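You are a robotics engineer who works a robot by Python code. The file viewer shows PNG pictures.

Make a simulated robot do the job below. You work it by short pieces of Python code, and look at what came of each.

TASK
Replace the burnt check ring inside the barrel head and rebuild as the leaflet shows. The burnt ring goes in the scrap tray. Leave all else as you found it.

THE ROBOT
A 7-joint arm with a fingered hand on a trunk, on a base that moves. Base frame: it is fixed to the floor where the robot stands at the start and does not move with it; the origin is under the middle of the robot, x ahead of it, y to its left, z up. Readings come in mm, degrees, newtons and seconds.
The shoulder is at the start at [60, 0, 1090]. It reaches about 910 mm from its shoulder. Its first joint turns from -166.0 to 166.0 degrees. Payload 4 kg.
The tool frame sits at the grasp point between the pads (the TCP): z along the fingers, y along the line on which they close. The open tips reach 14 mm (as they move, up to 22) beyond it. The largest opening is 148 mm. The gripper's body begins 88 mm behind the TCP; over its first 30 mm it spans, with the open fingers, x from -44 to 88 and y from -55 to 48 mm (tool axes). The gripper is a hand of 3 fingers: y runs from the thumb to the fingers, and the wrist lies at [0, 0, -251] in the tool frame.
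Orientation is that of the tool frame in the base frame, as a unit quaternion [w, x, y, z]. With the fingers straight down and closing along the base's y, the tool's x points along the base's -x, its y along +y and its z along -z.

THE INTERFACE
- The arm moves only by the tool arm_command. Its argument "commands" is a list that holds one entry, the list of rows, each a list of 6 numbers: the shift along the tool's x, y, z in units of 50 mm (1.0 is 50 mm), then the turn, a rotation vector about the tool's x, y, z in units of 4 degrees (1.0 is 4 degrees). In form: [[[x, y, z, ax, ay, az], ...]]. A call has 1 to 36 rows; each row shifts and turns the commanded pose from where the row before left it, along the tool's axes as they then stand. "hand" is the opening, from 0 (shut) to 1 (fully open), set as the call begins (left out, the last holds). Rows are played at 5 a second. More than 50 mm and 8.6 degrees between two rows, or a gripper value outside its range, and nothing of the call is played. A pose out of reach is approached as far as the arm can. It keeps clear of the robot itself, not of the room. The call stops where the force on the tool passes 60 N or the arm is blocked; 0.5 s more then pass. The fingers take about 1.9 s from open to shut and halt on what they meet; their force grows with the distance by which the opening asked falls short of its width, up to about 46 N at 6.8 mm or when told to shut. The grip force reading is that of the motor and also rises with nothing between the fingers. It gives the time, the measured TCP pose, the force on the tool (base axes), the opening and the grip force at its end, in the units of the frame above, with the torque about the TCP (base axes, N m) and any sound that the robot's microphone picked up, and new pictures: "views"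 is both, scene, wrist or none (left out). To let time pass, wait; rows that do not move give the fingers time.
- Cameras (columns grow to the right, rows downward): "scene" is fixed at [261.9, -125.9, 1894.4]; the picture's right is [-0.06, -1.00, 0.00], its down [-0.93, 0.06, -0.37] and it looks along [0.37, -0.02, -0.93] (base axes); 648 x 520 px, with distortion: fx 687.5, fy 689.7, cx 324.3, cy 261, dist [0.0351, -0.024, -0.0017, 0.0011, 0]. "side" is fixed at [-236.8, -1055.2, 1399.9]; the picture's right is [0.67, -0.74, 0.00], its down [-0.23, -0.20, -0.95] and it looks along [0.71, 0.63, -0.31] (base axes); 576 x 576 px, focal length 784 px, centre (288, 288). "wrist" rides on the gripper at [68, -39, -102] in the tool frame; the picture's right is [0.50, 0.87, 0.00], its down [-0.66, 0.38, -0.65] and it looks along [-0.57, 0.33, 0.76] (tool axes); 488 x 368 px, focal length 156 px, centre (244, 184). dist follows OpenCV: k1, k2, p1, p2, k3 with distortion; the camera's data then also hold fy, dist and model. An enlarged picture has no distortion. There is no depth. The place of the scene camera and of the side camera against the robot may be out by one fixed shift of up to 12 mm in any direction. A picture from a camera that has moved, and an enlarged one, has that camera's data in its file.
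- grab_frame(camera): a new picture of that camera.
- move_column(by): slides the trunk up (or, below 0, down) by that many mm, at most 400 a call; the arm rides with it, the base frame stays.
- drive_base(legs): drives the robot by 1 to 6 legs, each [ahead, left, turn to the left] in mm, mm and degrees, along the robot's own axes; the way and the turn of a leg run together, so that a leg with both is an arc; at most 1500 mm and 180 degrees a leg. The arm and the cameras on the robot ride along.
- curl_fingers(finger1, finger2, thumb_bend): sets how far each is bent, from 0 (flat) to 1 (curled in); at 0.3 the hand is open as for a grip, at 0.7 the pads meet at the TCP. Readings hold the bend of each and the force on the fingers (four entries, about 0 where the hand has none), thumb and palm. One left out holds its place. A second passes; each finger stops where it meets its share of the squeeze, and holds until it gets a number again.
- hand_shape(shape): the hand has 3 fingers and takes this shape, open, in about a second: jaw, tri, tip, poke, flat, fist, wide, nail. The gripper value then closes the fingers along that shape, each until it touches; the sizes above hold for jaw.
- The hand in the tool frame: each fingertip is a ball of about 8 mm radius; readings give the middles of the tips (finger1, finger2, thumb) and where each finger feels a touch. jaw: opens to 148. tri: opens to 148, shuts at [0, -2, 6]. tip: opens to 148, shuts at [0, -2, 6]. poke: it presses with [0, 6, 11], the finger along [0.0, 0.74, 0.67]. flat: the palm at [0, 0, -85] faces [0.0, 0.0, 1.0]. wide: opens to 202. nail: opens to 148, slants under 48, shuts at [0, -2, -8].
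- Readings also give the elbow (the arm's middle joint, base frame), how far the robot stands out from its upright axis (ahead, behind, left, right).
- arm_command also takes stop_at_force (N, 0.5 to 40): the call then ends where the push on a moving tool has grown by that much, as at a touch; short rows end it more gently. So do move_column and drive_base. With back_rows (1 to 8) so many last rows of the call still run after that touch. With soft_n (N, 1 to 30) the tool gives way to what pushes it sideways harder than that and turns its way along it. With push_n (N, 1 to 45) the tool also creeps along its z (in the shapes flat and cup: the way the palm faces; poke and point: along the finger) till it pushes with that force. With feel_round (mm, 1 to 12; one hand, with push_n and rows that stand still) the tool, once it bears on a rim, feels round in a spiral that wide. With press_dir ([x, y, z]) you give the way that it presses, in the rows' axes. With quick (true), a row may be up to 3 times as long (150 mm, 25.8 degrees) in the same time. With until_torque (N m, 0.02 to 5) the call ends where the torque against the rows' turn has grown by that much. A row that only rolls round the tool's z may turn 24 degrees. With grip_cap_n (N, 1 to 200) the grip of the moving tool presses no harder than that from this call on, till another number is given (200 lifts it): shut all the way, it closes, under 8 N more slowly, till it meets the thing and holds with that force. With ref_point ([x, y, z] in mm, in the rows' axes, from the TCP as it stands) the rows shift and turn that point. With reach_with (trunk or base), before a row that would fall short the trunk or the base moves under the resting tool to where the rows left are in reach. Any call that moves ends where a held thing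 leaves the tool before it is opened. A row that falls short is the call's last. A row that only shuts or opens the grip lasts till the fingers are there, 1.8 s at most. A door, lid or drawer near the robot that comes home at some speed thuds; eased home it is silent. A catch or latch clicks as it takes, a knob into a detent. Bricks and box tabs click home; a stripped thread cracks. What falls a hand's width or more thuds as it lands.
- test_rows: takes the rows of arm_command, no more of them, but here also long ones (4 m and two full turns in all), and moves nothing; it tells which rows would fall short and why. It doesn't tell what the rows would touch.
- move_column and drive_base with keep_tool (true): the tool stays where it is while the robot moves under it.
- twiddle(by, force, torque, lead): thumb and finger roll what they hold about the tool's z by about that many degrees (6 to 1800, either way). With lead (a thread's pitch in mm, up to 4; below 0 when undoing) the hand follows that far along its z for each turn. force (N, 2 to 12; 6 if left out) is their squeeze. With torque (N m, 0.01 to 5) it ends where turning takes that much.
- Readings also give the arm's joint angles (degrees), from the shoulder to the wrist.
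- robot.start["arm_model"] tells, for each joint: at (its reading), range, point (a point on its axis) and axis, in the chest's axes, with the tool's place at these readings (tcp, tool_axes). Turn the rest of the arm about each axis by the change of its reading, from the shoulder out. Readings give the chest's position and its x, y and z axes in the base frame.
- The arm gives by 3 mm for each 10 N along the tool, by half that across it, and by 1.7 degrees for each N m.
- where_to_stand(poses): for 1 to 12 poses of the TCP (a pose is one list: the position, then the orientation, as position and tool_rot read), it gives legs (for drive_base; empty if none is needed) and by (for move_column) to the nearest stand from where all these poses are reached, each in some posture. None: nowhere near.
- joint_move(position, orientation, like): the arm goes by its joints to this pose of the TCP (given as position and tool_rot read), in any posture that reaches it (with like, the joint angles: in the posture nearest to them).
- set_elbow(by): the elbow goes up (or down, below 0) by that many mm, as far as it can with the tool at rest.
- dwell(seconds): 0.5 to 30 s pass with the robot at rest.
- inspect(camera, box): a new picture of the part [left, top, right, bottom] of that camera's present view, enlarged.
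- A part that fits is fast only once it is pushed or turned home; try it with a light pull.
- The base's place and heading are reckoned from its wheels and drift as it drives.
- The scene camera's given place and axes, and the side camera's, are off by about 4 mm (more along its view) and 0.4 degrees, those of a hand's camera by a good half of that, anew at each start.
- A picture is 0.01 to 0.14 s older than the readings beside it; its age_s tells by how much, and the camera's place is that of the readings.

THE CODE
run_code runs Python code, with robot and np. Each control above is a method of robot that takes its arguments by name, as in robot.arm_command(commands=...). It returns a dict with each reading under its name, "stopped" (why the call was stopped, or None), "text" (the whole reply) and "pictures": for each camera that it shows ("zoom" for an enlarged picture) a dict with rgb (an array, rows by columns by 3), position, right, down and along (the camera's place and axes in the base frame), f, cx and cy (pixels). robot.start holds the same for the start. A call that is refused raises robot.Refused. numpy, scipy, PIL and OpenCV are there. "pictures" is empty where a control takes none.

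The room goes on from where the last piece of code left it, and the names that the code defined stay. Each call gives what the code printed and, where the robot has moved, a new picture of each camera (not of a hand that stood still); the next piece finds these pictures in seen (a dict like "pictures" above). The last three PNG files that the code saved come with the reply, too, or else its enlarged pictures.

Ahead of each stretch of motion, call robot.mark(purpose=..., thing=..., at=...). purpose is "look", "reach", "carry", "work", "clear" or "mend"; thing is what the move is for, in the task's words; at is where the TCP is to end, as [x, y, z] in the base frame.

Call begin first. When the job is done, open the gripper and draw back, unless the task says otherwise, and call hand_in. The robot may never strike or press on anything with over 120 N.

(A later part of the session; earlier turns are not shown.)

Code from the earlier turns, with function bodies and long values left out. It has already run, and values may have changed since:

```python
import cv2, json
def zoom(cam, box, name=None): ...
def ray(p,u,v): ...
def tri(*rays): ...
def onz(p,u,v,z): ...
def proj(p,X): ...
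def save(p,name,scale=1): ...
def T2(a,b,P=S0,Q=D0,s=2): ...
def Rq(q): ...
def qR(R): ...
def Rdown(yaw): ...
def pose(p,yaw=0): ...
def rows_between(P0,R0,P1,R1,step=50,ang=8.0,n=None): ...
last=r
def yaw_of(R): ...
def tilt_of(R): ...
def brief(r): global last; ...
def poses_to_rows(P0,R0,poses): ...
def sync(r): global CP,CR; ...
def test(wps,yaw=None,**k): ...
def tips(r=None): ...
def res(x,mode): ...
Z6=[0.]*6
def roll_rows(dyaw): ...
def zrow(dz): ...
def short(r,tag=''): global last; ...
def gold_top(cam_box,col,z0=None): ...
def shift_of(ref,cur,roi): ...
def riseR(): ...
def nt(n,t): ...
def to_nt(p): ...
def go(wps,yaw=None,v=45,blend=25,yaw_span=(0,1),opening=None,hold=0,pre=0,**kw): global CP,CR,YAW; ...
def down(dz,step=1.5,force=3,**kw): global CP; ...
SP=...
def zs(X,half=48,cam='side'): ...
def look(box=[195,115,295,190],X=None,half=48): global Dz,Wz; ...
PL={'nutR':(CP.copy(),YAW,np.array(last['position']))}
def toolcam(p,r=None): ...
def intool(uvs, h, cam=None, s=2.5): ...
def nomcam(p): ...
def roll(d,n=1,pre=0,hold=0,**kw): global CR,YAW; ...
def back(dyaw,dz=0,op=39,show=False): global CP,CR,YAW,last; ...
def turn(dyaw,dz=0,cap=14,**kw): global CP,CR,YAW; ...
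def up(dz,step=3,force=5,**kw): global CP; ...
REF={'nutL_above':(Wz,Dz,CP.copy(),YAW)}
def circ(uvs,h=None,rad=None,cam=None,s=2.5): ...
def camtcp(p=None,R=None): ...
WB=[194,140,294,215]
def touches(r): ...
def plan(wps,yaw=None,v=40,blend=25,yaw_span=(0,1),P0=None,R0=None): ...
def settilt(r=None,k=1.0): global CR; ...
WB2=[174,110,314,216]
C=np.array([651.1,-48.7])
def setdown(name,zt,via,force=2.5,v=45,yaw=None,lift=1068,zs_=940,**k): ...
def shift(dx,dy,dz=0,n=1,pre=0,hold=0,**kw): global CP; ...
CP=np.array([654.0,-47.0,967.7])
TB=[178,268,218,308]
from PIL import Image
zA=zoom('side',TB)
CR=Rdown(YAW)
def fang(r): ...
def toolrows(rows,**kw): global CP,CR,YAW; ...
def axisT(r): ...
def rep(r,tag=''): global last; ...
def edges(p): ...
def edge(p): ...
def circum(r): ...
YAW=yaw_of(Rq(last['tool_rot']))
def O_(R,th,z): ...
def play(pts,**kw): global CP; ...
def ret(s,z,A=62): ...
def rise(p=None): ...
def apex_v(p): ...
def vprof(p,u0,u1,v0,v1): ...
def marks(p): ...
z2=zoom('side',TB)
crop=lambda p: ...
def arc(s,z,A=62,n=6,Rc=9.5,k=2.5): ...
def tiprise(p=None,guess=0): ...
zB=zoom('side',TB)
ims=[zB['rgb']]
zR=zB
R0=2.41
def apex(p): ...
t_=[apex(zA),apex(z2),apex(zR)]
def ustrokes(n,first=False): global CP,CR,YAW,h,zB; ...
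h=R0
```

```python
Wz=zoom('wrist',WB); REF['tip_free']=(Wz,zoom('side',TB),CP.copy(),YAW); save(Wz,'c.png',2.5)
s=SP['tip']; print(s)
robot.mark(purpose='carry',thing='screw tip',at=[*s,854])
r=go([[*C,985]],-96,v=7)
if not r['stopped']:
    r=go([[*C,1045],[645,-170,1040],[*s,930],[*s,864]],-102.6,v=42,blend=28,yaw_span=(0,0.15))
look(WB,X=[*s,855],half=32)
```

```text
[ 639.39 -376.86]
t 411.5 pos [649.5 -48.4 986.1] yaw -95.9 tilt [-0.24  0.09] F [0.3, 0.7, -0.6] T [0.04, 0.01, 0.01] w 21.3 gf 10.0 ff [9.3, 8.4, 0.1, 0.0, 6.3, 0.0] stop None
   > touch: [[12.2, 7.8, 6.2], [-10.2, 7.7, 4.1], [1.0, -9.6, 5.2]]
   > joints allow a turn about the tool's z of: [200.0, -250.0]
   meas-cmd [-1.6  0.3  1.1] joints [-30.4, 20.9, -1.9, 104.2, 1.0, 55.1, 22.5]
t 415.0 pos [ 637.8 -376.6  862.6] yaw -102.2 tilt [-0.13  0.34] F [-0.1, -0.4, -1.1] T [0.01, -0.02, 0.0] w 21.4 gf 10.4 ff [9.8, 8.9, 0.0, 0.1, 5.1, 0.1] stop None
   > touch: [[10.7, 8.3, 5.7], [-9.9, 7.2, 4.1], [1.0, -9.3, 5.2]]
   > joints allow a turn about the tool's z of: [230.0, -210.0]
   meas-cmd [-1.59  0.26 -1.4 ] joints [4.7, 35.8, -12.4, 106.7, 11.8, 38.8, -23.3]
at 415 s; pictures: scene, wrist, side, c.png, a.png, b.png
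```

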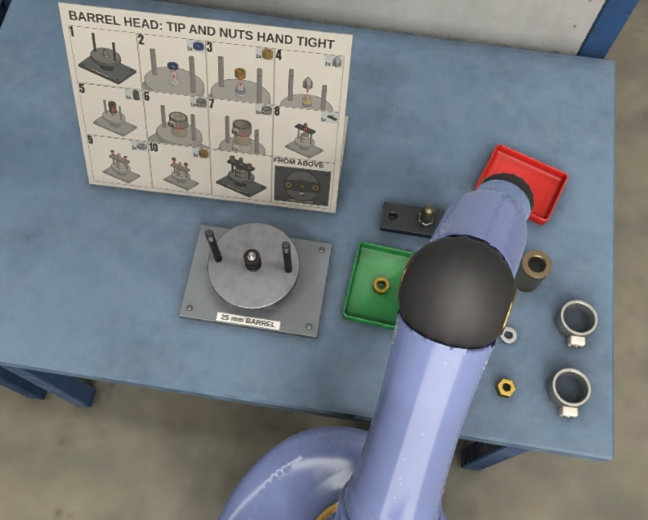

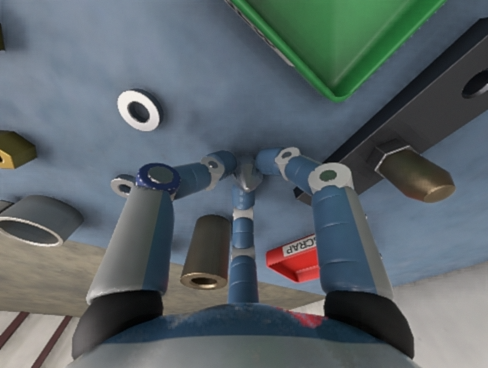

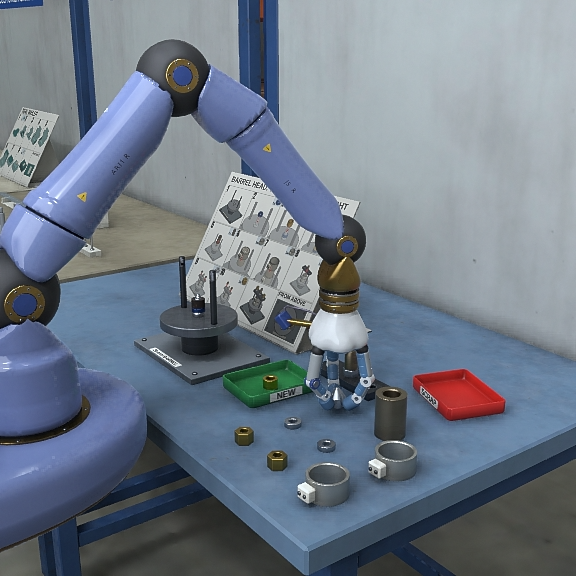

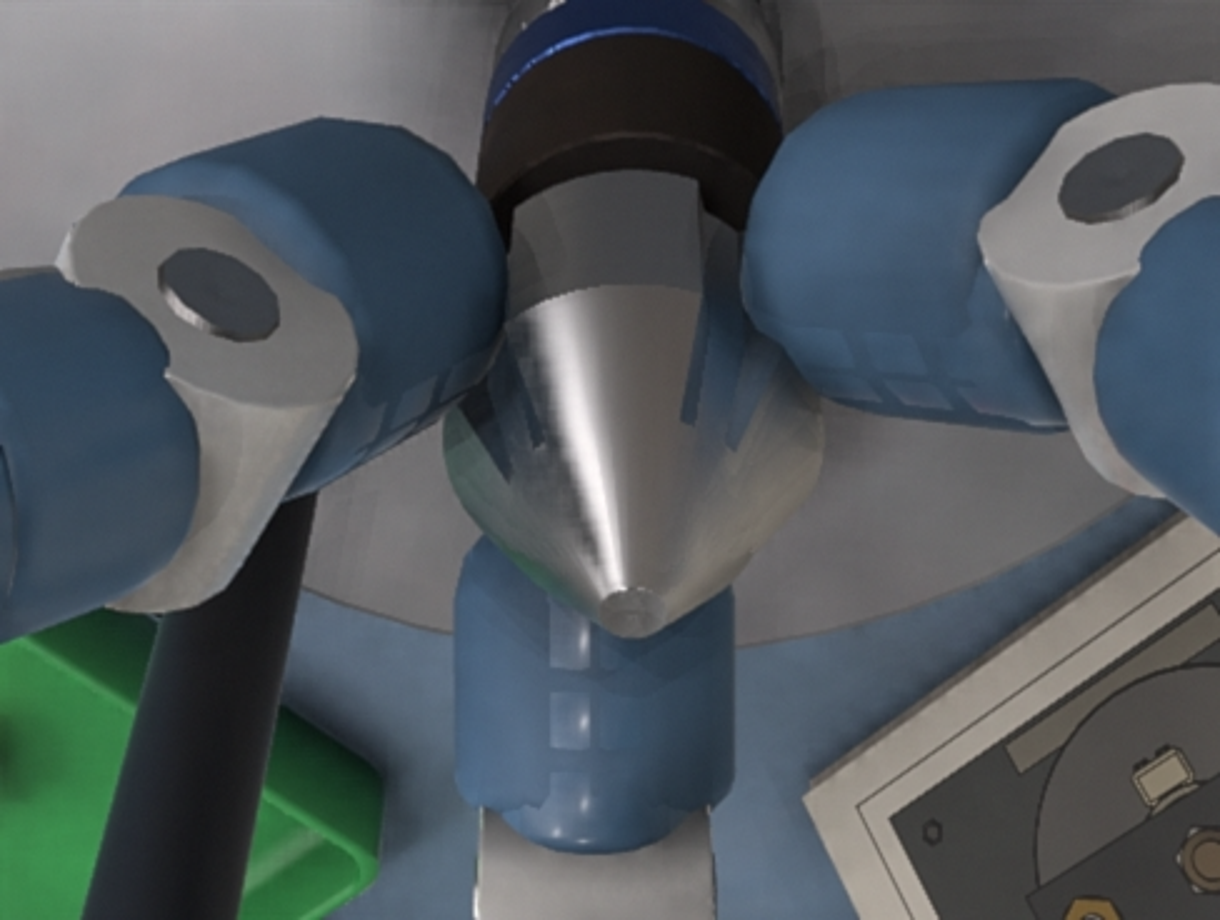

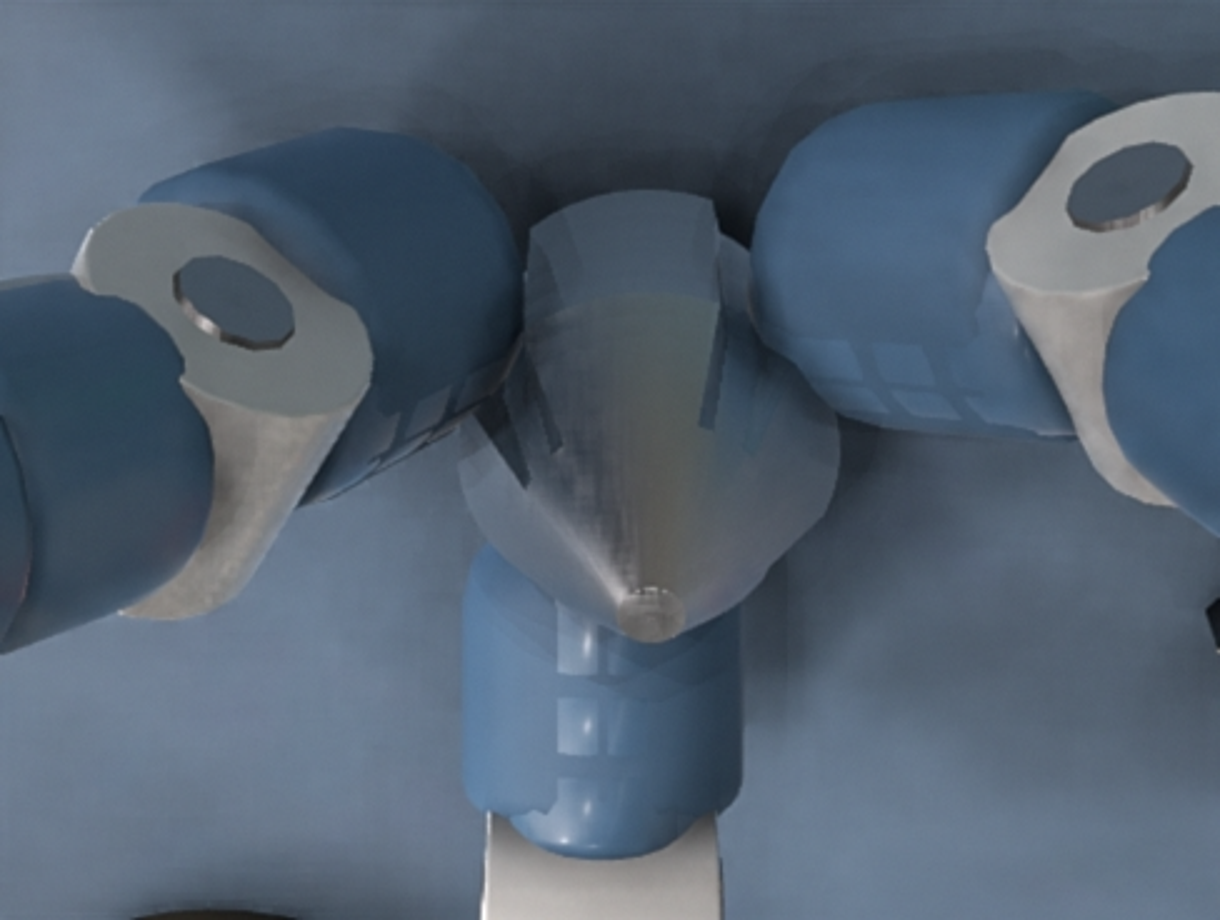

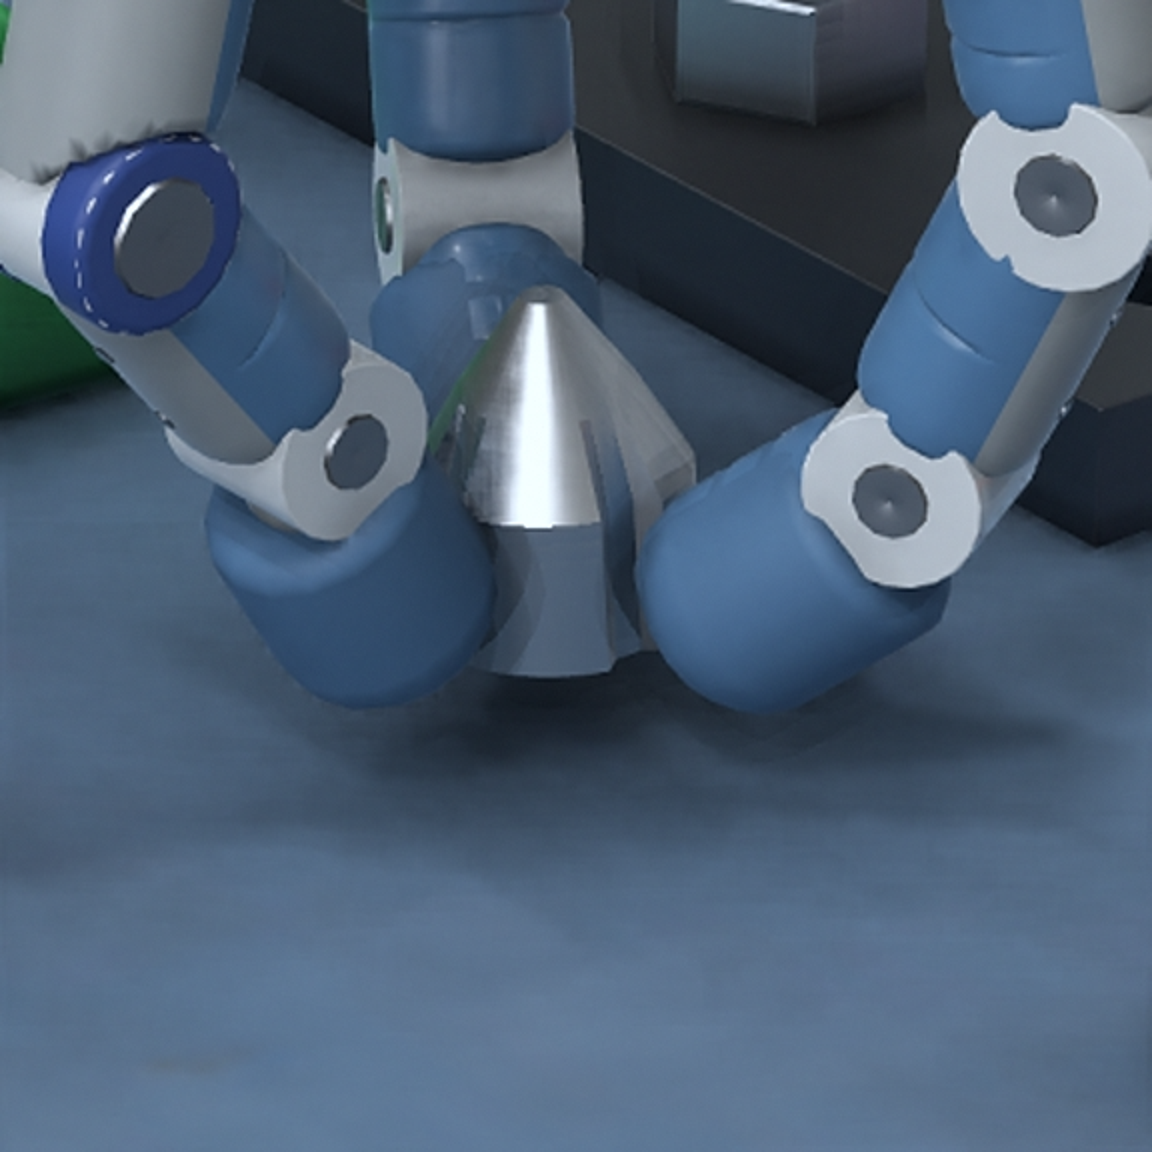

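```python
S3=zoom('scene',[222,236,282,284]); save(S3,'c.png',1.5)
D3=zoom('side',[178,280,218,320])
r=down(13,step=1.5,force=2.0)
PL['tip']=(CP.copy(),YAW,np.array(last['position']))
robot.mark(purpose='clear',thing='screw tip',at=[*SP['tip'],900])
r=robot.arm_command(commands=[[Z6,Z6]],hand=38/148); short(r,'open')
Wz=zoom('wrist',WB); REF['tip_table']=(Wz,zs([*SP['tip'],855],32),CP.copy(),YAW); save(REF['tip_table'][1],'b.png',1.5)
save(D3,'a.png',2)
```

```text
t 417.4 pos [ 637.7 -375.8  855.5] yaw -102.2 tilt [-0.05  0.25] F [-0.2, 0.5, 1.3] T [0.01, 0.03, 0.01] w 21.6 gf 10.1 ff [11.1, 9.9, 0.1, 0.0, 5.8, 0.1] stop stopped in row 9: the force on the tool changed by as much as was asked; the commanded pose now lies on the row's line, as far along as the tool got
   > touch: [[11.7, 7.9, 4.5], [-10.0, 6.4, 4.4], [1.2, -10.1, 4.9]]
   > joints allow a turn about the tool's z of: [230.0, -210.0]
   > stopped in row 9: the force on the tool changed by as much as was asked; the commanded pose now lies on the row's line, as far along as the tool got
open t 419.1 [ 637.8 -375.7  855.1] yaw -102.2 F [-0.1, 0.0, 1.2] T [-0.03, 0.0, -0.01] w 37.8 gf 0.1 ff [0.0, 0.0, 0.1, 0.0, 0.0, 0.1]
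at 419 s; pictures: scene, wrist, side, c.png, b.png, a.png
```

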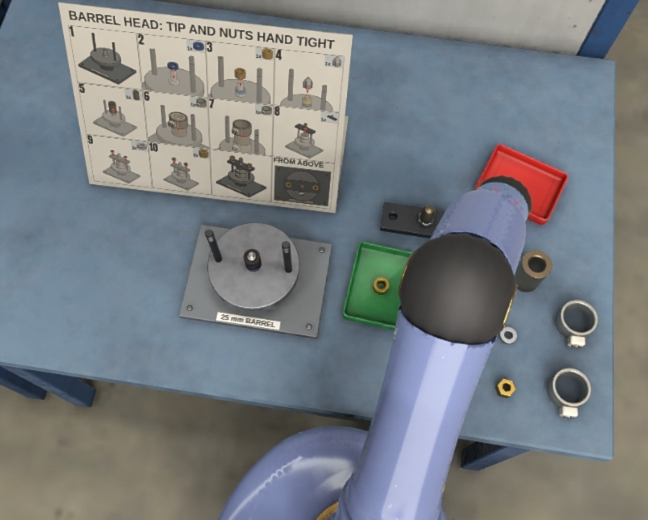

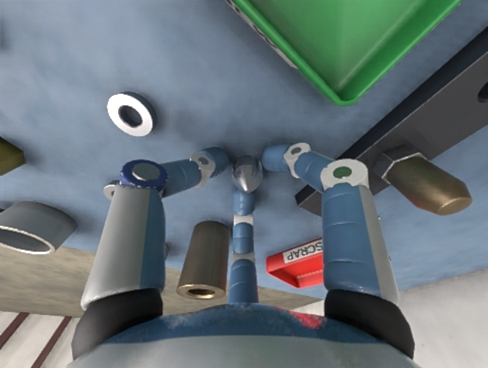

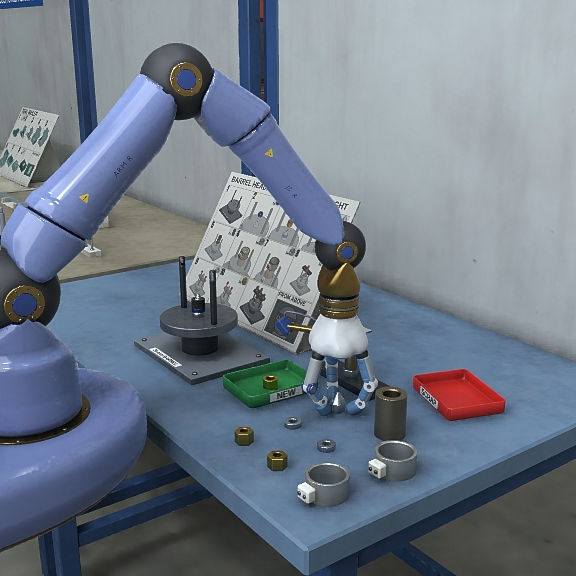

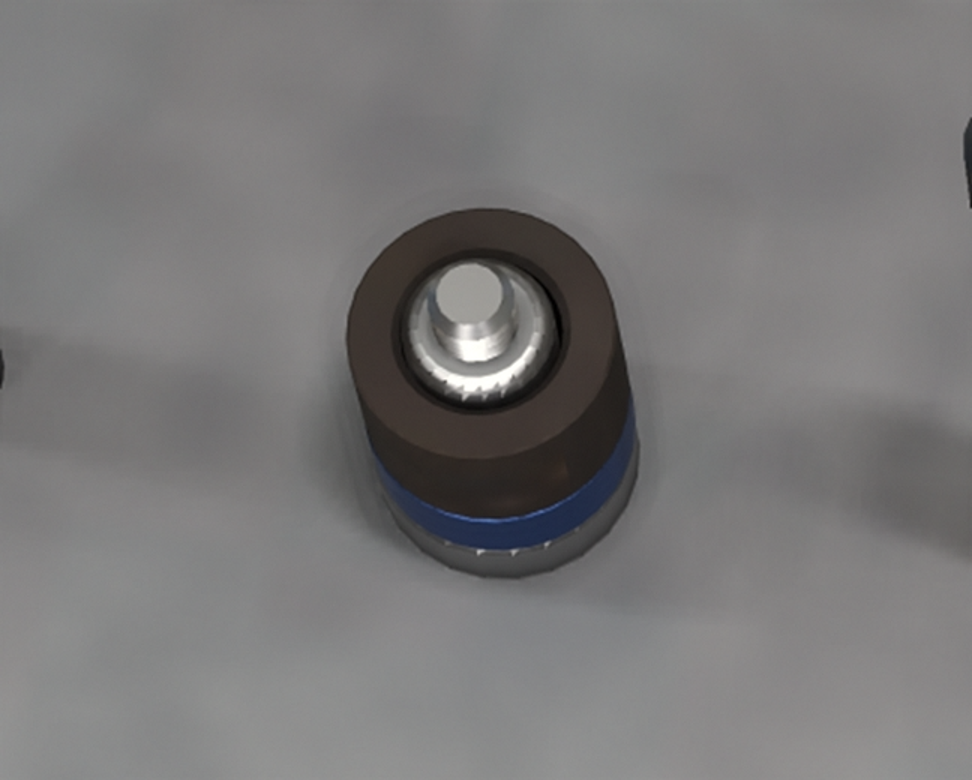

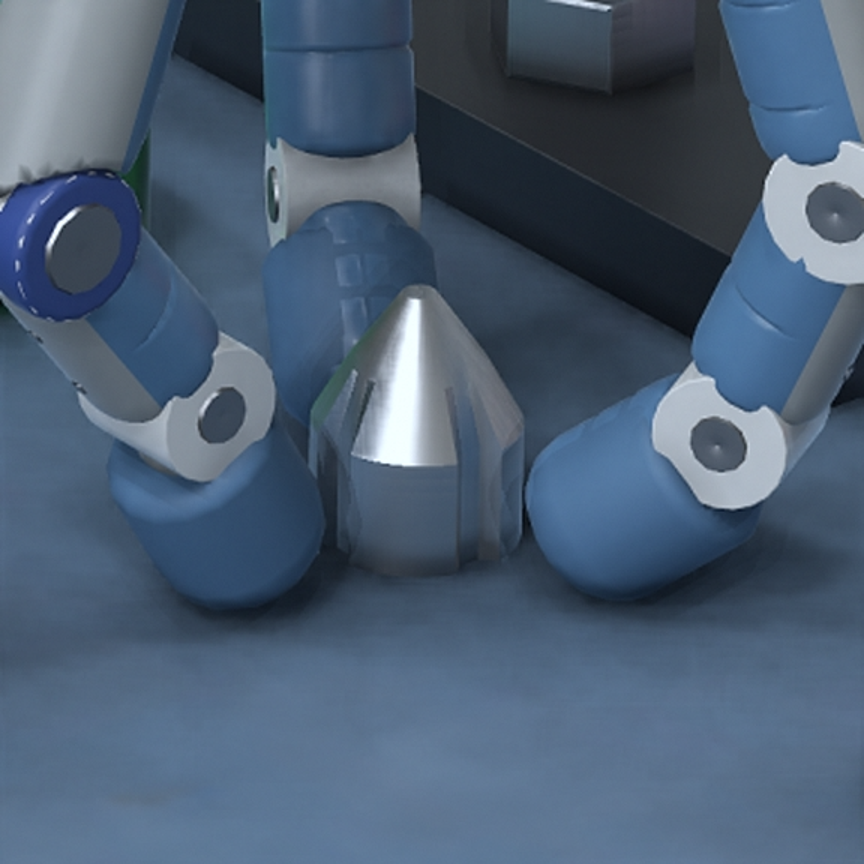

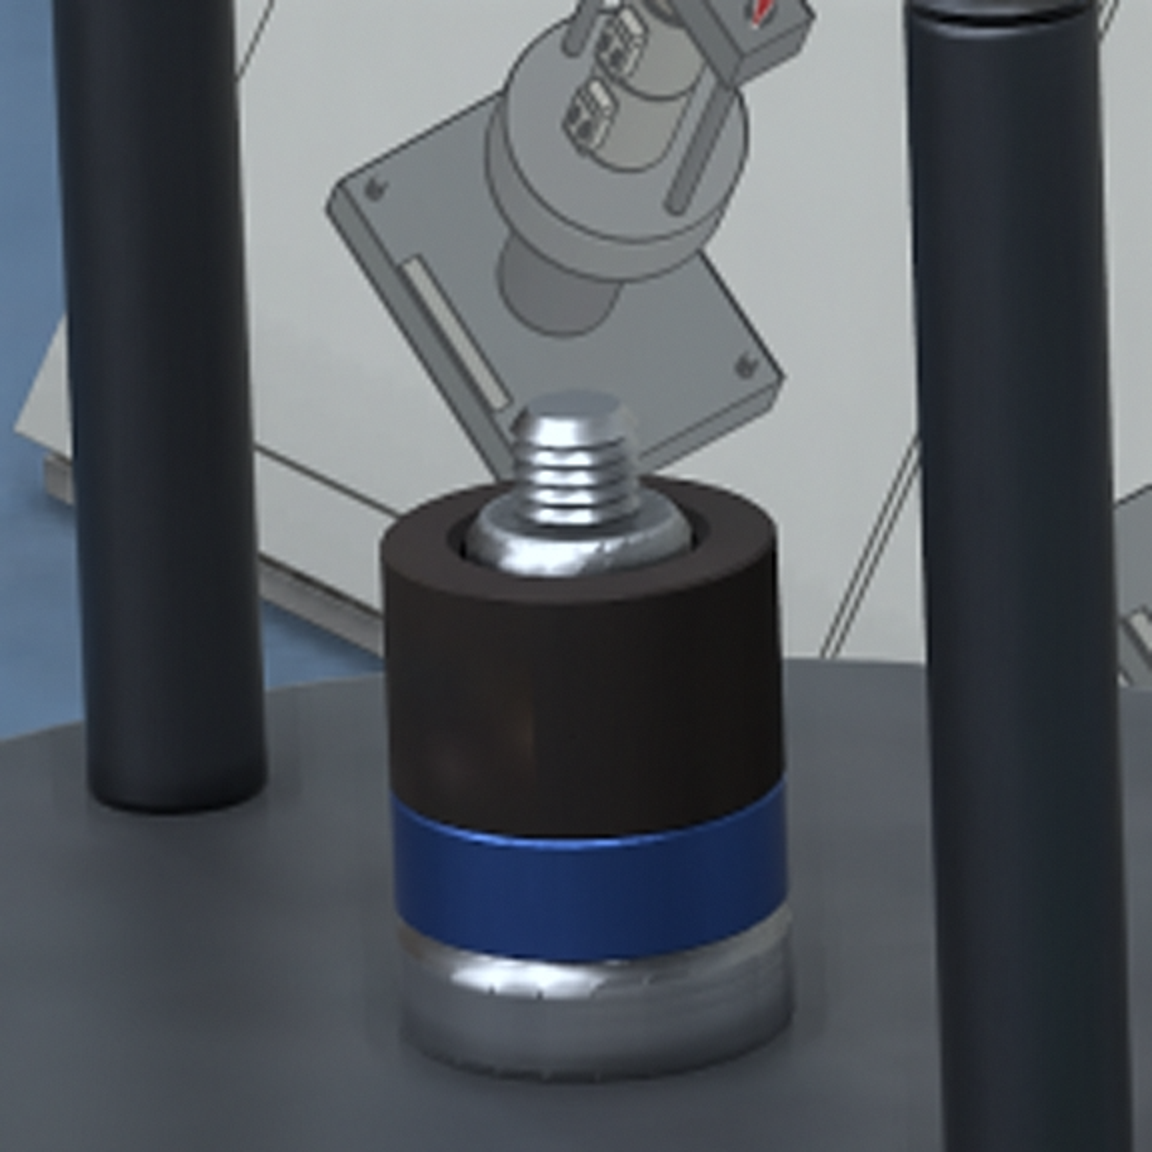

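```python
s=SP['tip']
robot.mark(purpose='reach',thing='burnt check ring',at=[*C,947.5])
r=go([[*s,925],[645,-170,1042],[*C,1048],[*C,975]],-102.6,v=44,blend=28)
S4=zoom('scene',[455,125,585,229]); save(S4,'c.png',1.5)
look(WB,X=[*C,960],half=32); TC=nomcam(Wz)
```

```text
t 422.8 pos [648.4 -46.3 973.9] yaw -102.2 tilt [-0.25 -0.05] F [0.5, 0.3, 0.4] T [-0.01, -0.01, -0.03] w 39.5 gf 0.1 ff [0.1, 0.0, 0.1, 0.0, 0.1, 0.1] stop None
   > joints allow a turn about the tool's z of: [190.0, -250.0]
   meas-cmd [-2.7  2.4 -1.1] joints [-31.3, 21.9, -3.0, 105.0, 1.5, 53.3, 28.5]
at 423 s; pictures: scene, wrist, side, c.png, a.png, b.png
```

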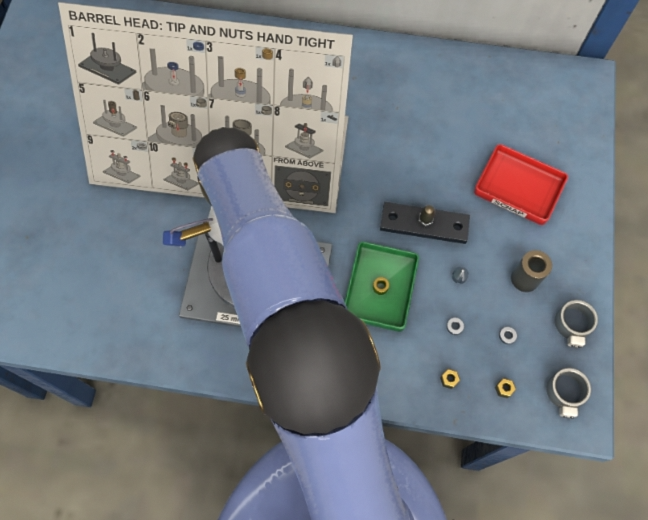

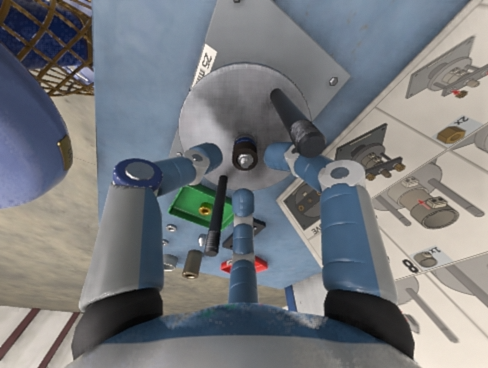

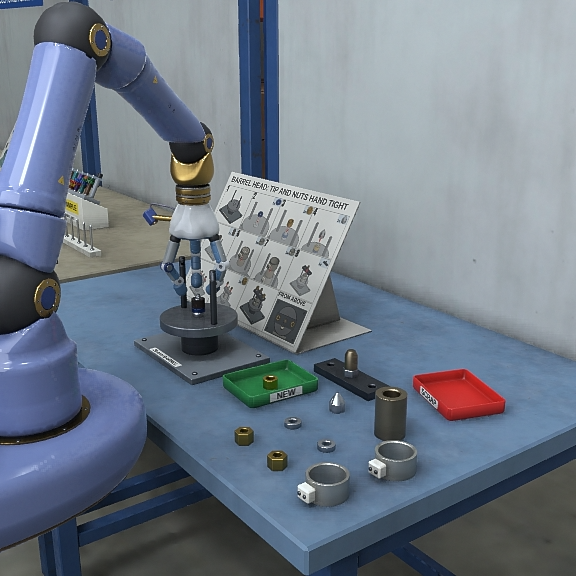

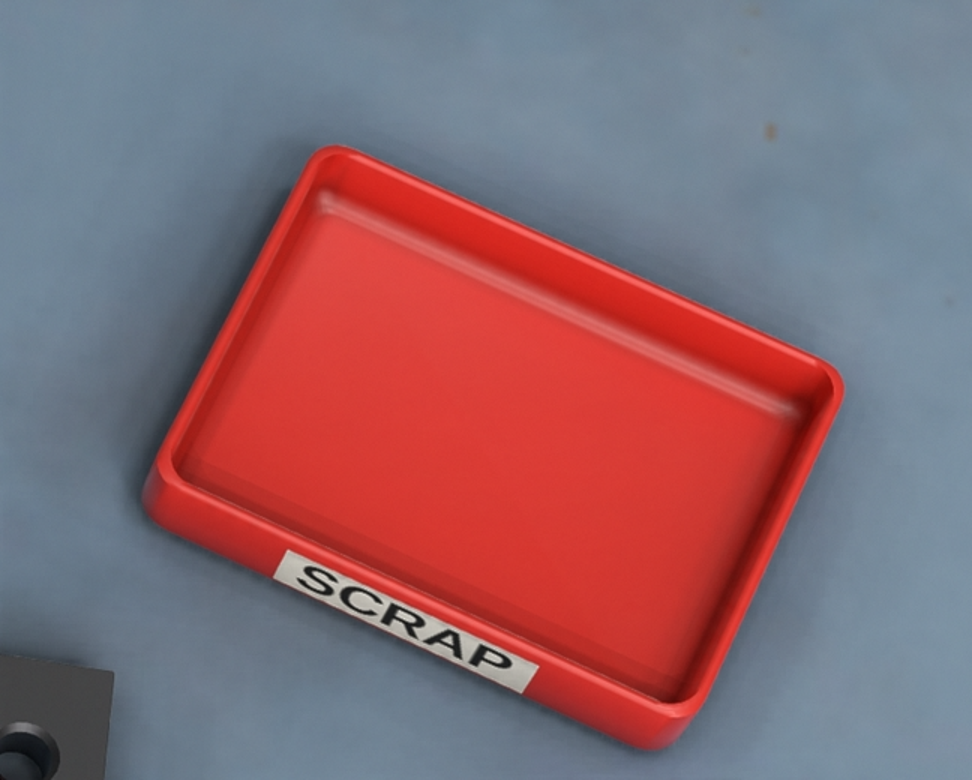

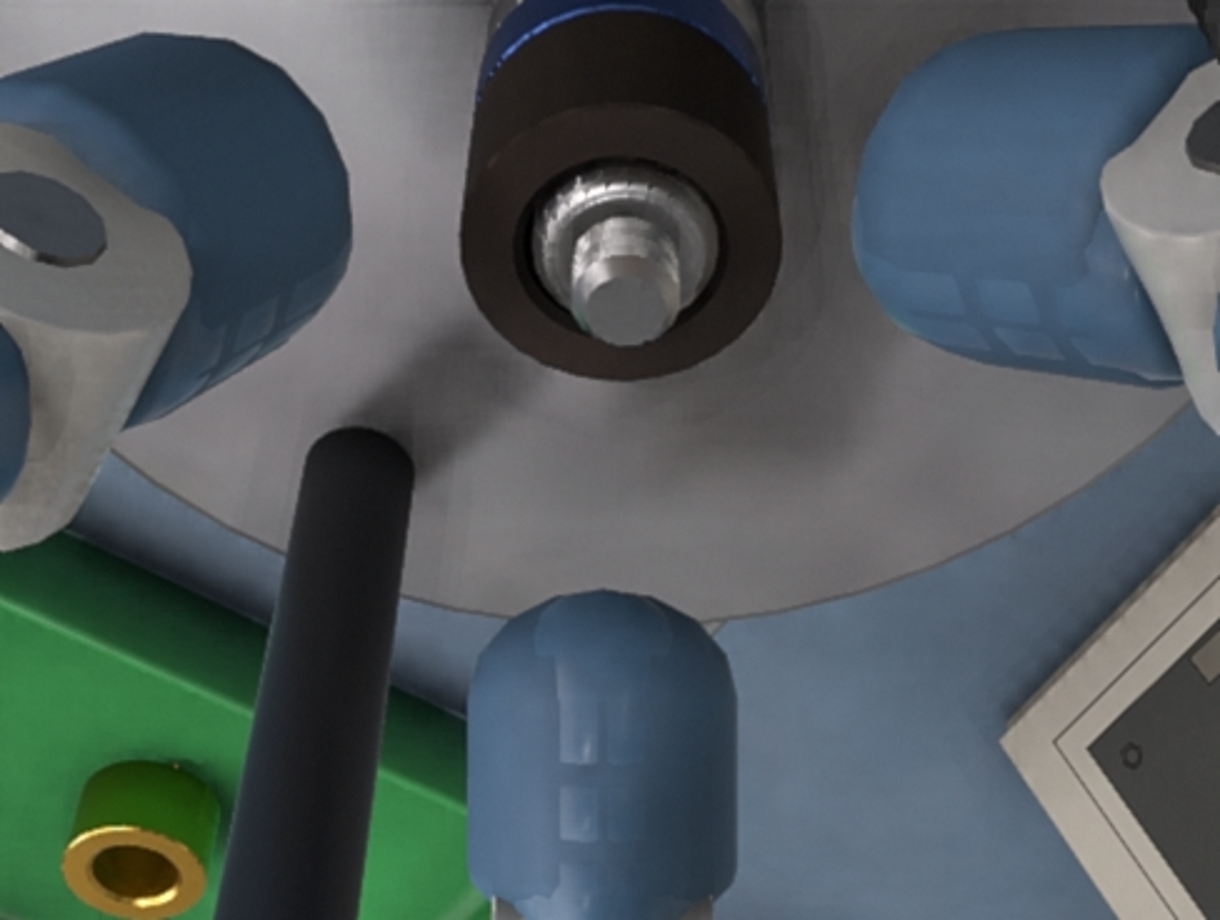

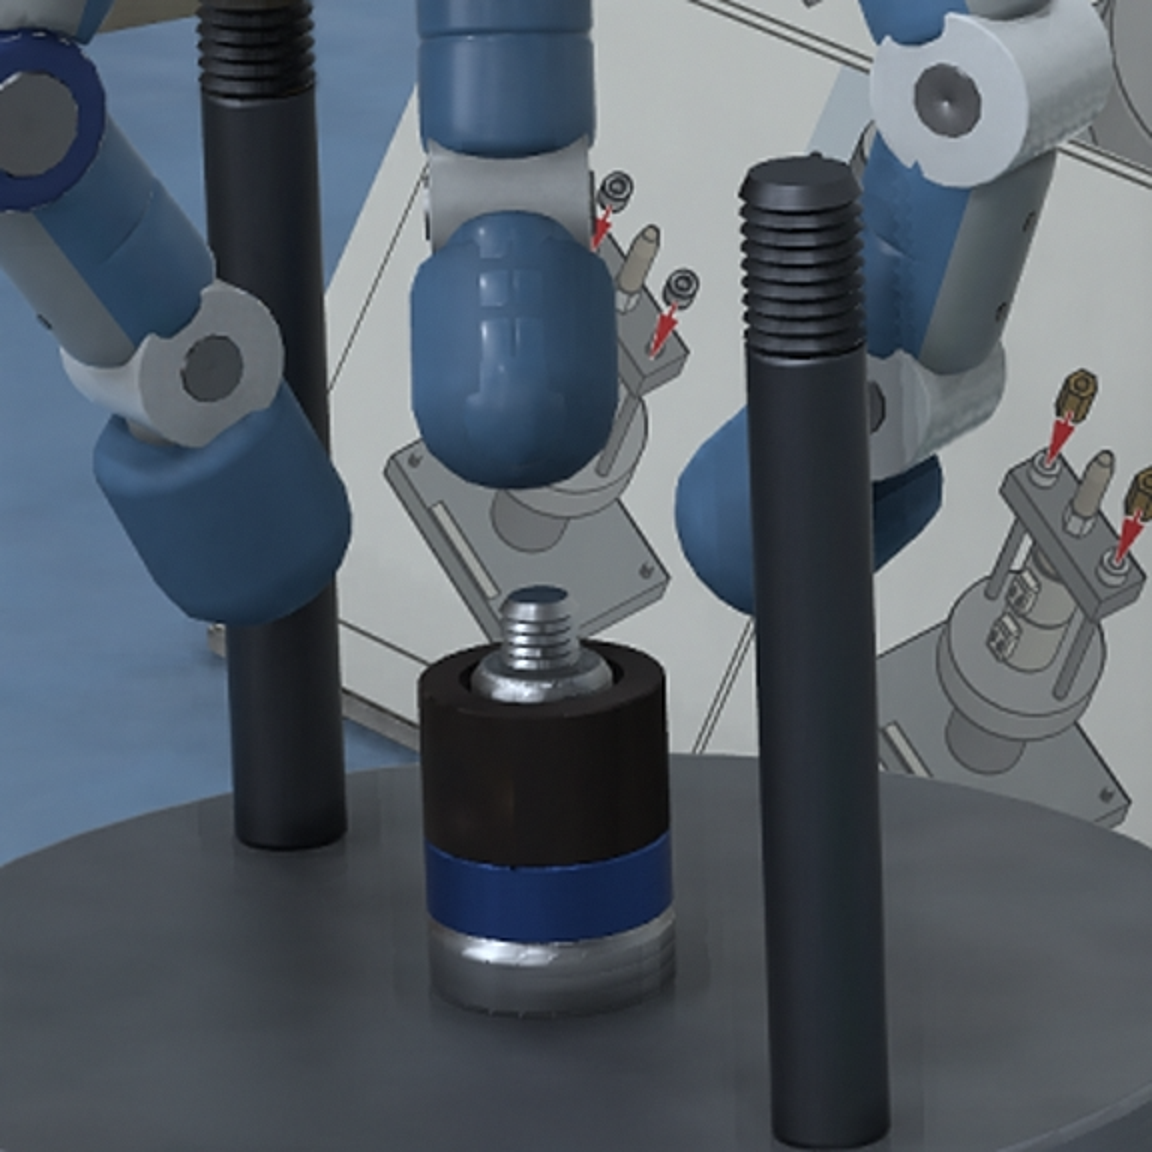

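```python
q=intool([(628,311)],-17)[0]; print('stub',q,CR@np.r_[q[:2],0],camtcp())
circ([(460,240),(476,298),(540,362),(620,380),(700,362),(765,295),(781,235),(620,103),(530,130)],h=-25.4)
circ([(460,240),(476,298),(540,362),(620,380),(700,362),(765,295),(781,235),(620,103),(530,130)],rad=12.4)
cs=np.array([onz(S4,u/1.5,v/1.5,863)[:2] for u,v in [(325,138),(852,372),(692,722),(150,470)]])+[2,-4]
print(cs,cs.mean(0),[np.linalg.norm(cs[i]-cs[(i+1)%4]) for i in range(4)], np.degrees(np.arctan2(*(cs[0]-cs[3])[::-1])))
TR=cs.mean(0)
test([[*C,1045],[700,-200,1030],[*TR,930],[*TR,857]],-102.6,v=45)
```

```text
stub [-0.94  2.12 17.  ] [ 1.86 -1.38  0.  ] [650.31 -47.28 973.9 ]
tool xy [-1.15  1.63] rad 12.44 base offset [ 1.34 -1.48] rms 0.11
tool xy [ 55.49 -36.36] h 101.60 base offset [-23.38  62.08] rms 0.00
[[ 867.5  -469.01]
 [ 799.66 -577.89]
 [ 716.14 -526.13]
 [ 785.23 -416.61]] [ 792.13 -497.41] [np.float64(128.29176020120272), np.float64(98.25910270380072), np.float64(129.4837300172102), np.float64(97.53396065896729)] -32.490942515064745
19 every row is in reach
fingertips at the last pose, as now bent (base frame): [[809.0, -476.0, 850.0], [799.0, -522.0, 851.0], [765.0, -490.0, 850.0]]
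at 423 s; pictures: scene, wrist, side
```

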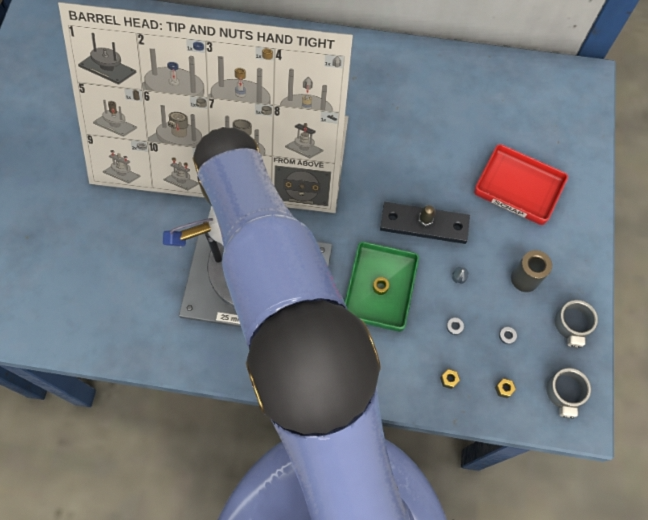

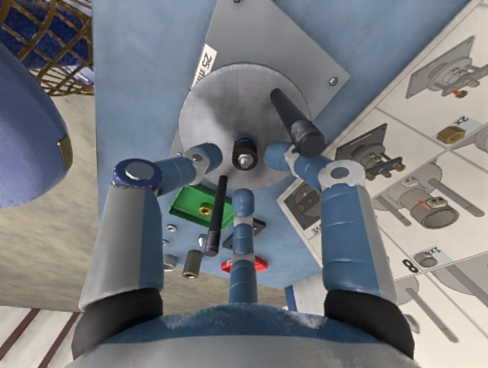

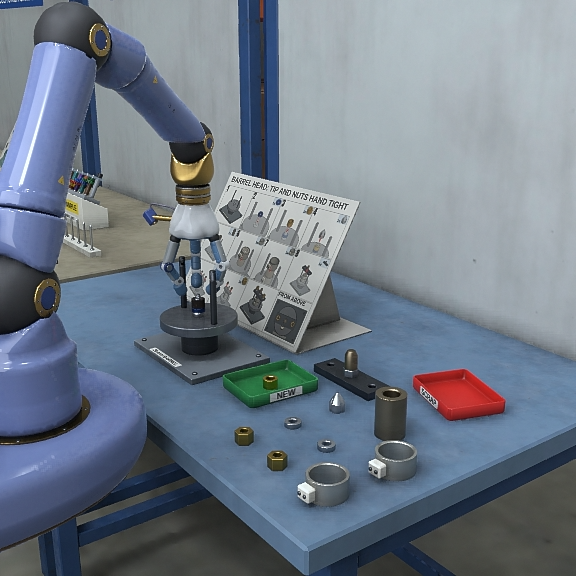

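```python
robot.mark(purpose='reach',thing='burnt check ring',at=[*C,948.5])
r=go([[C[0]+1.0,C[1]-0.8,948.5]],v=12,opening=35)
r=robot.arm_command(commands=[[Z6]*3],hand=0.1,grip_cap_n=10); short(r,'grip'); print(r['fingertips'])
REF['ring_seated']=(zoom('wrist',WB),zoom('side',[178,280,218,320]),CP.copy(),YAW)
robot.mark(purpose='carry',thing='burnt check ring',at=[*TR,858])
r=up(27,step=3,force=5)
REF['ring_above']=(zoom('wrist',WB),zoom('side',[178,280,218,320]),CP.copy(),YAW)
save(REF['ring_above'][0],'a.png',2.5)
Image.fromarray(np.hstack([REF['ring_seated'][1]['rgb'],REF['ring_above'][1]['rgb']])).save('b.png')
```

```text
t 424.0 pos [651.  -48.8 948. ] yaw -102.2 tilt [-0.25 -0.05] F [-0.3, 0.3, -0.6] T [-0.01, -0.01, 0.03] w 33.6 gf 0.0 ff [0.1, 0.1, 0.0, 0.1, 0.0, 0.1] stop None
   > joints allow a turn about the tool's z of: [190.0, -250.0]
   meas-cmd [-1.1  0.7 -0.5] joints [-31.1, 24.3, -2.8, 106.6, 1.7, 49.3, 28.2]
grip t 425.5 [650.9 -48.6 947.8] yaw -102.2 F [-0.6, 0.5, -0.8] T [0.02, 0.01, -0.01] w 21.1 gf 6.7 ff [5.7, 5.7, 0.0, 0.0, 6.1, 0.0]  
[[14.6, 8.9, 5.4], [-16.7, 9.2, 5.0], [-0.3, -16.0, 5.5]]
t 427.7 pos [650.5 -50.4 974.9] yaw -102.2 tilt [-0.25 -0.05] F [-0.5, 0.5, -0.3] T [0.0, 0.01, 0.0] w 21.1 gf 7.2 ff [6.0, 6.3, 0.0, 0.0, 5.9, 0.0] stop None
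   > touch: [[9.7, 7.1, 4.6], [-11.0, 6.3, 5.0], [-0.8, -10.6, 5.5]]
   > joints allow a turn about the tool's z of: [190.0, -250.0]
at 428 s; pictures: scene, wrist, side, a.png, b.png
```

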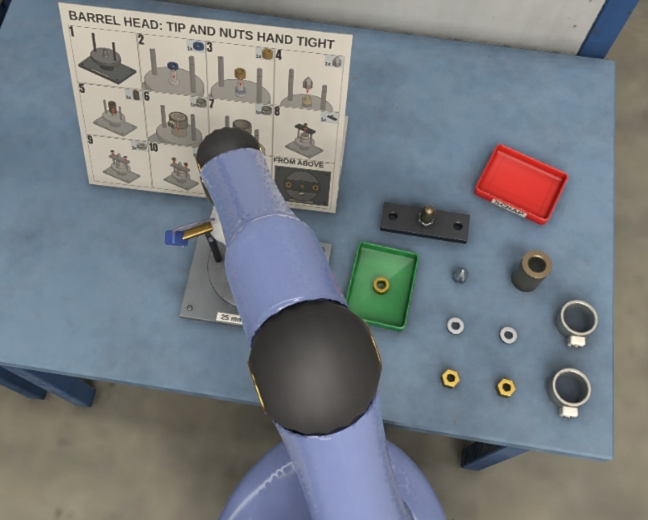

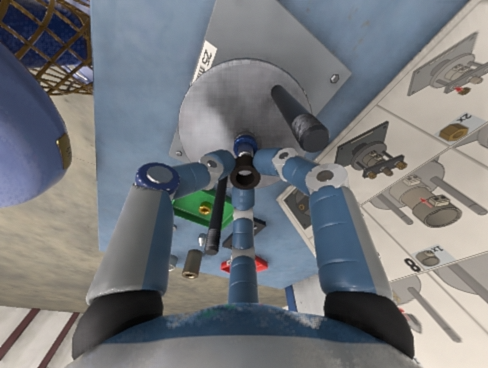

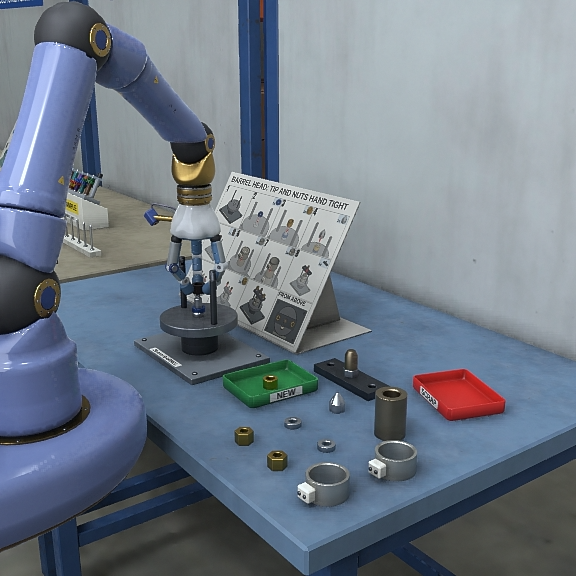

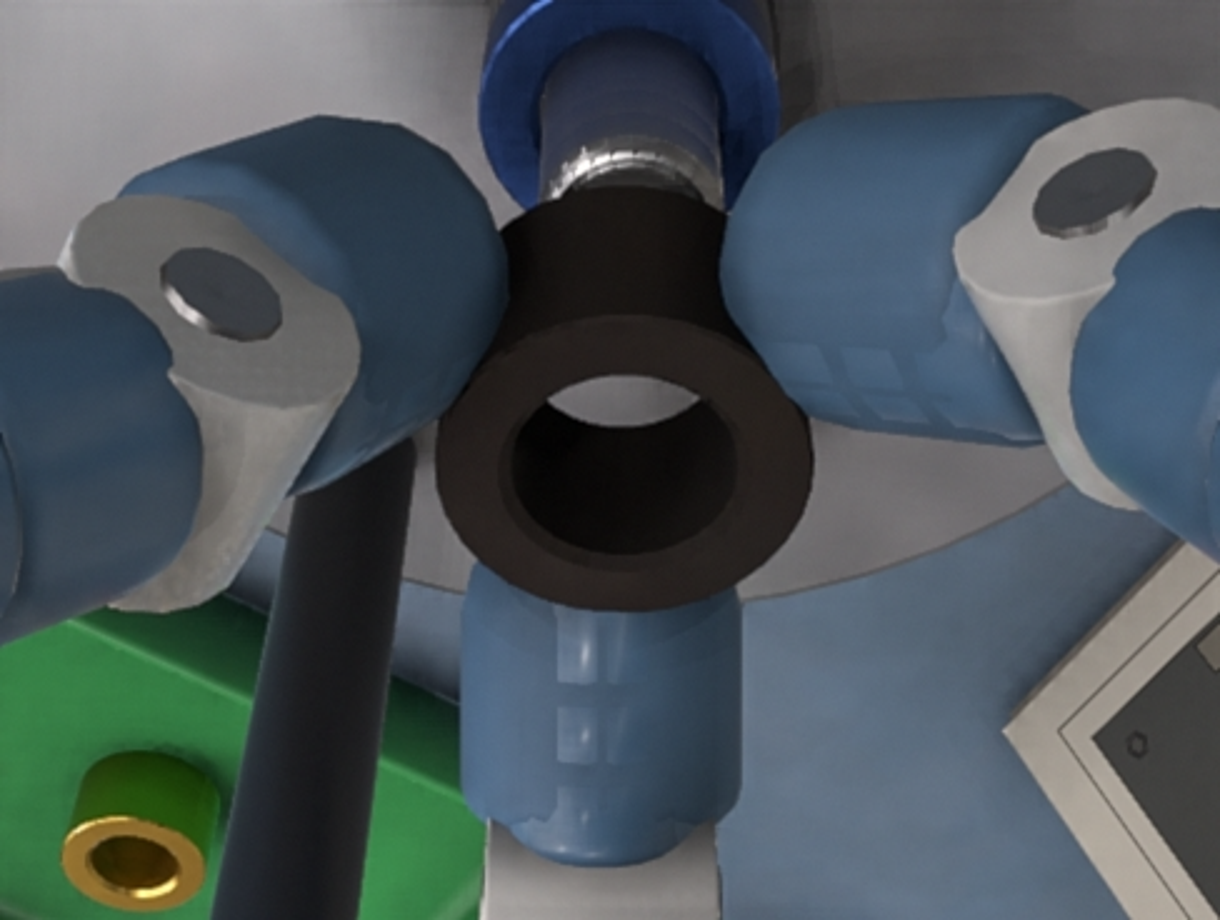

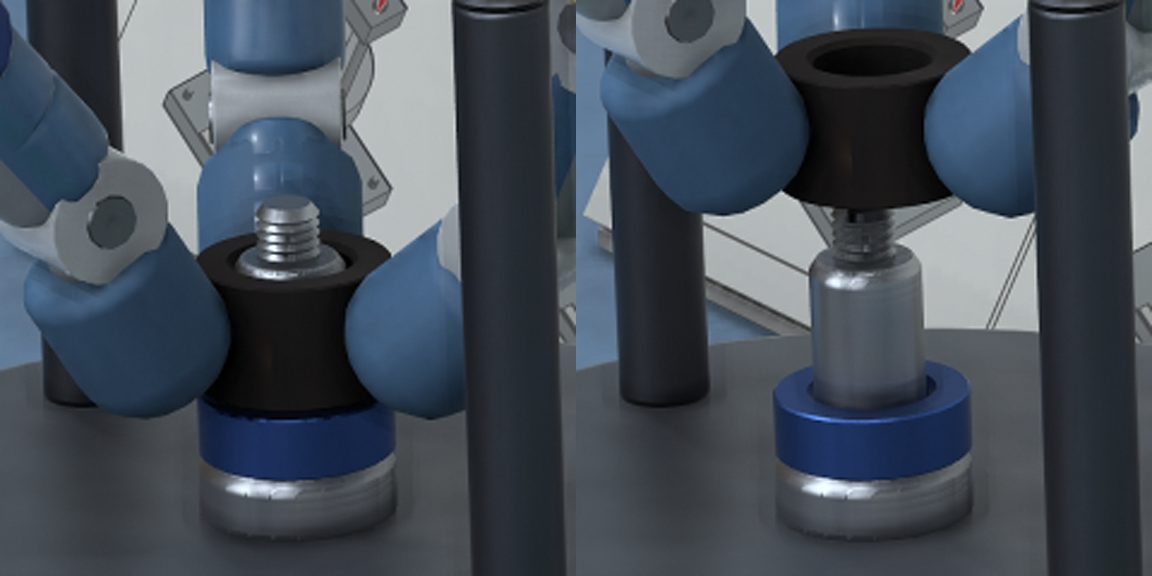

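```python
robot.mark(purpose='carry',thing='burnt check ring',at=[*TR,858])
r=go([[*CP[:2],1048],[662,-180,1042],[*TR,945],[*TR,868]],-92.5,v=44,blend=28,yaw_span=(0.3,0.8))
if not r['stopped']:
    r=down(13,step=1.6,force=2.0)
look(WB2,X=[*TR,860],half=48)
```

```text
t 431.7 pos [ 791.  -495.5  867.3] yaw -92.3 tilt [-0.4   0.09] F [-0.7, 0.6, -0.1] T [0.01, 0.01, -0.02] w 19.7 gf 7.2 ff [6.3, 6.4, 0.0, 0.1, 4.9, 0.0] stop None
   > touch: [[9.9, 7.1, 4.9], [-10.6, 6.9, 5.0], [-1.1, -11.0, 6.2]]
   > joints allow a turn about the tool's z of: [210.0, -150.0]
   meas-cmd [-1.13  1.91 -0.7 ] joints [14.8, 68.0, -9.1, 40.6, 8.7, 72.2, -30.1]
t 433.8 pos [ 792.8 -496.3  858.8] yaw -92.4 tilt [-0.32  0.01] F [-0.2, -0.8, 0.9] T [0.04, 0.0, -0.03] w 19.7 gf 7.7 ff [6.7, 7.3, 0.1, 0.1, 5.7, 0.1] stop stopped in row 8: the force on the tool changed by as much as was asked; the commanded pose now lies on the row's line, as far along as the tool got
   > touch: [[9.8, 6.7, 4.3], [-10.6, 6.4, 4.9], [-1.0, -10.1, 6.4]]
   > joints allow a turn about the tool's z of: [210.0, -150.0]
   > stopped in row 8: the force on the tool changed by as much as was asked; the commanded pose now lies on the row's line, as far along as the tool got
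at 434 s; pictures: scene, wrist, side, a.png, b.png
```

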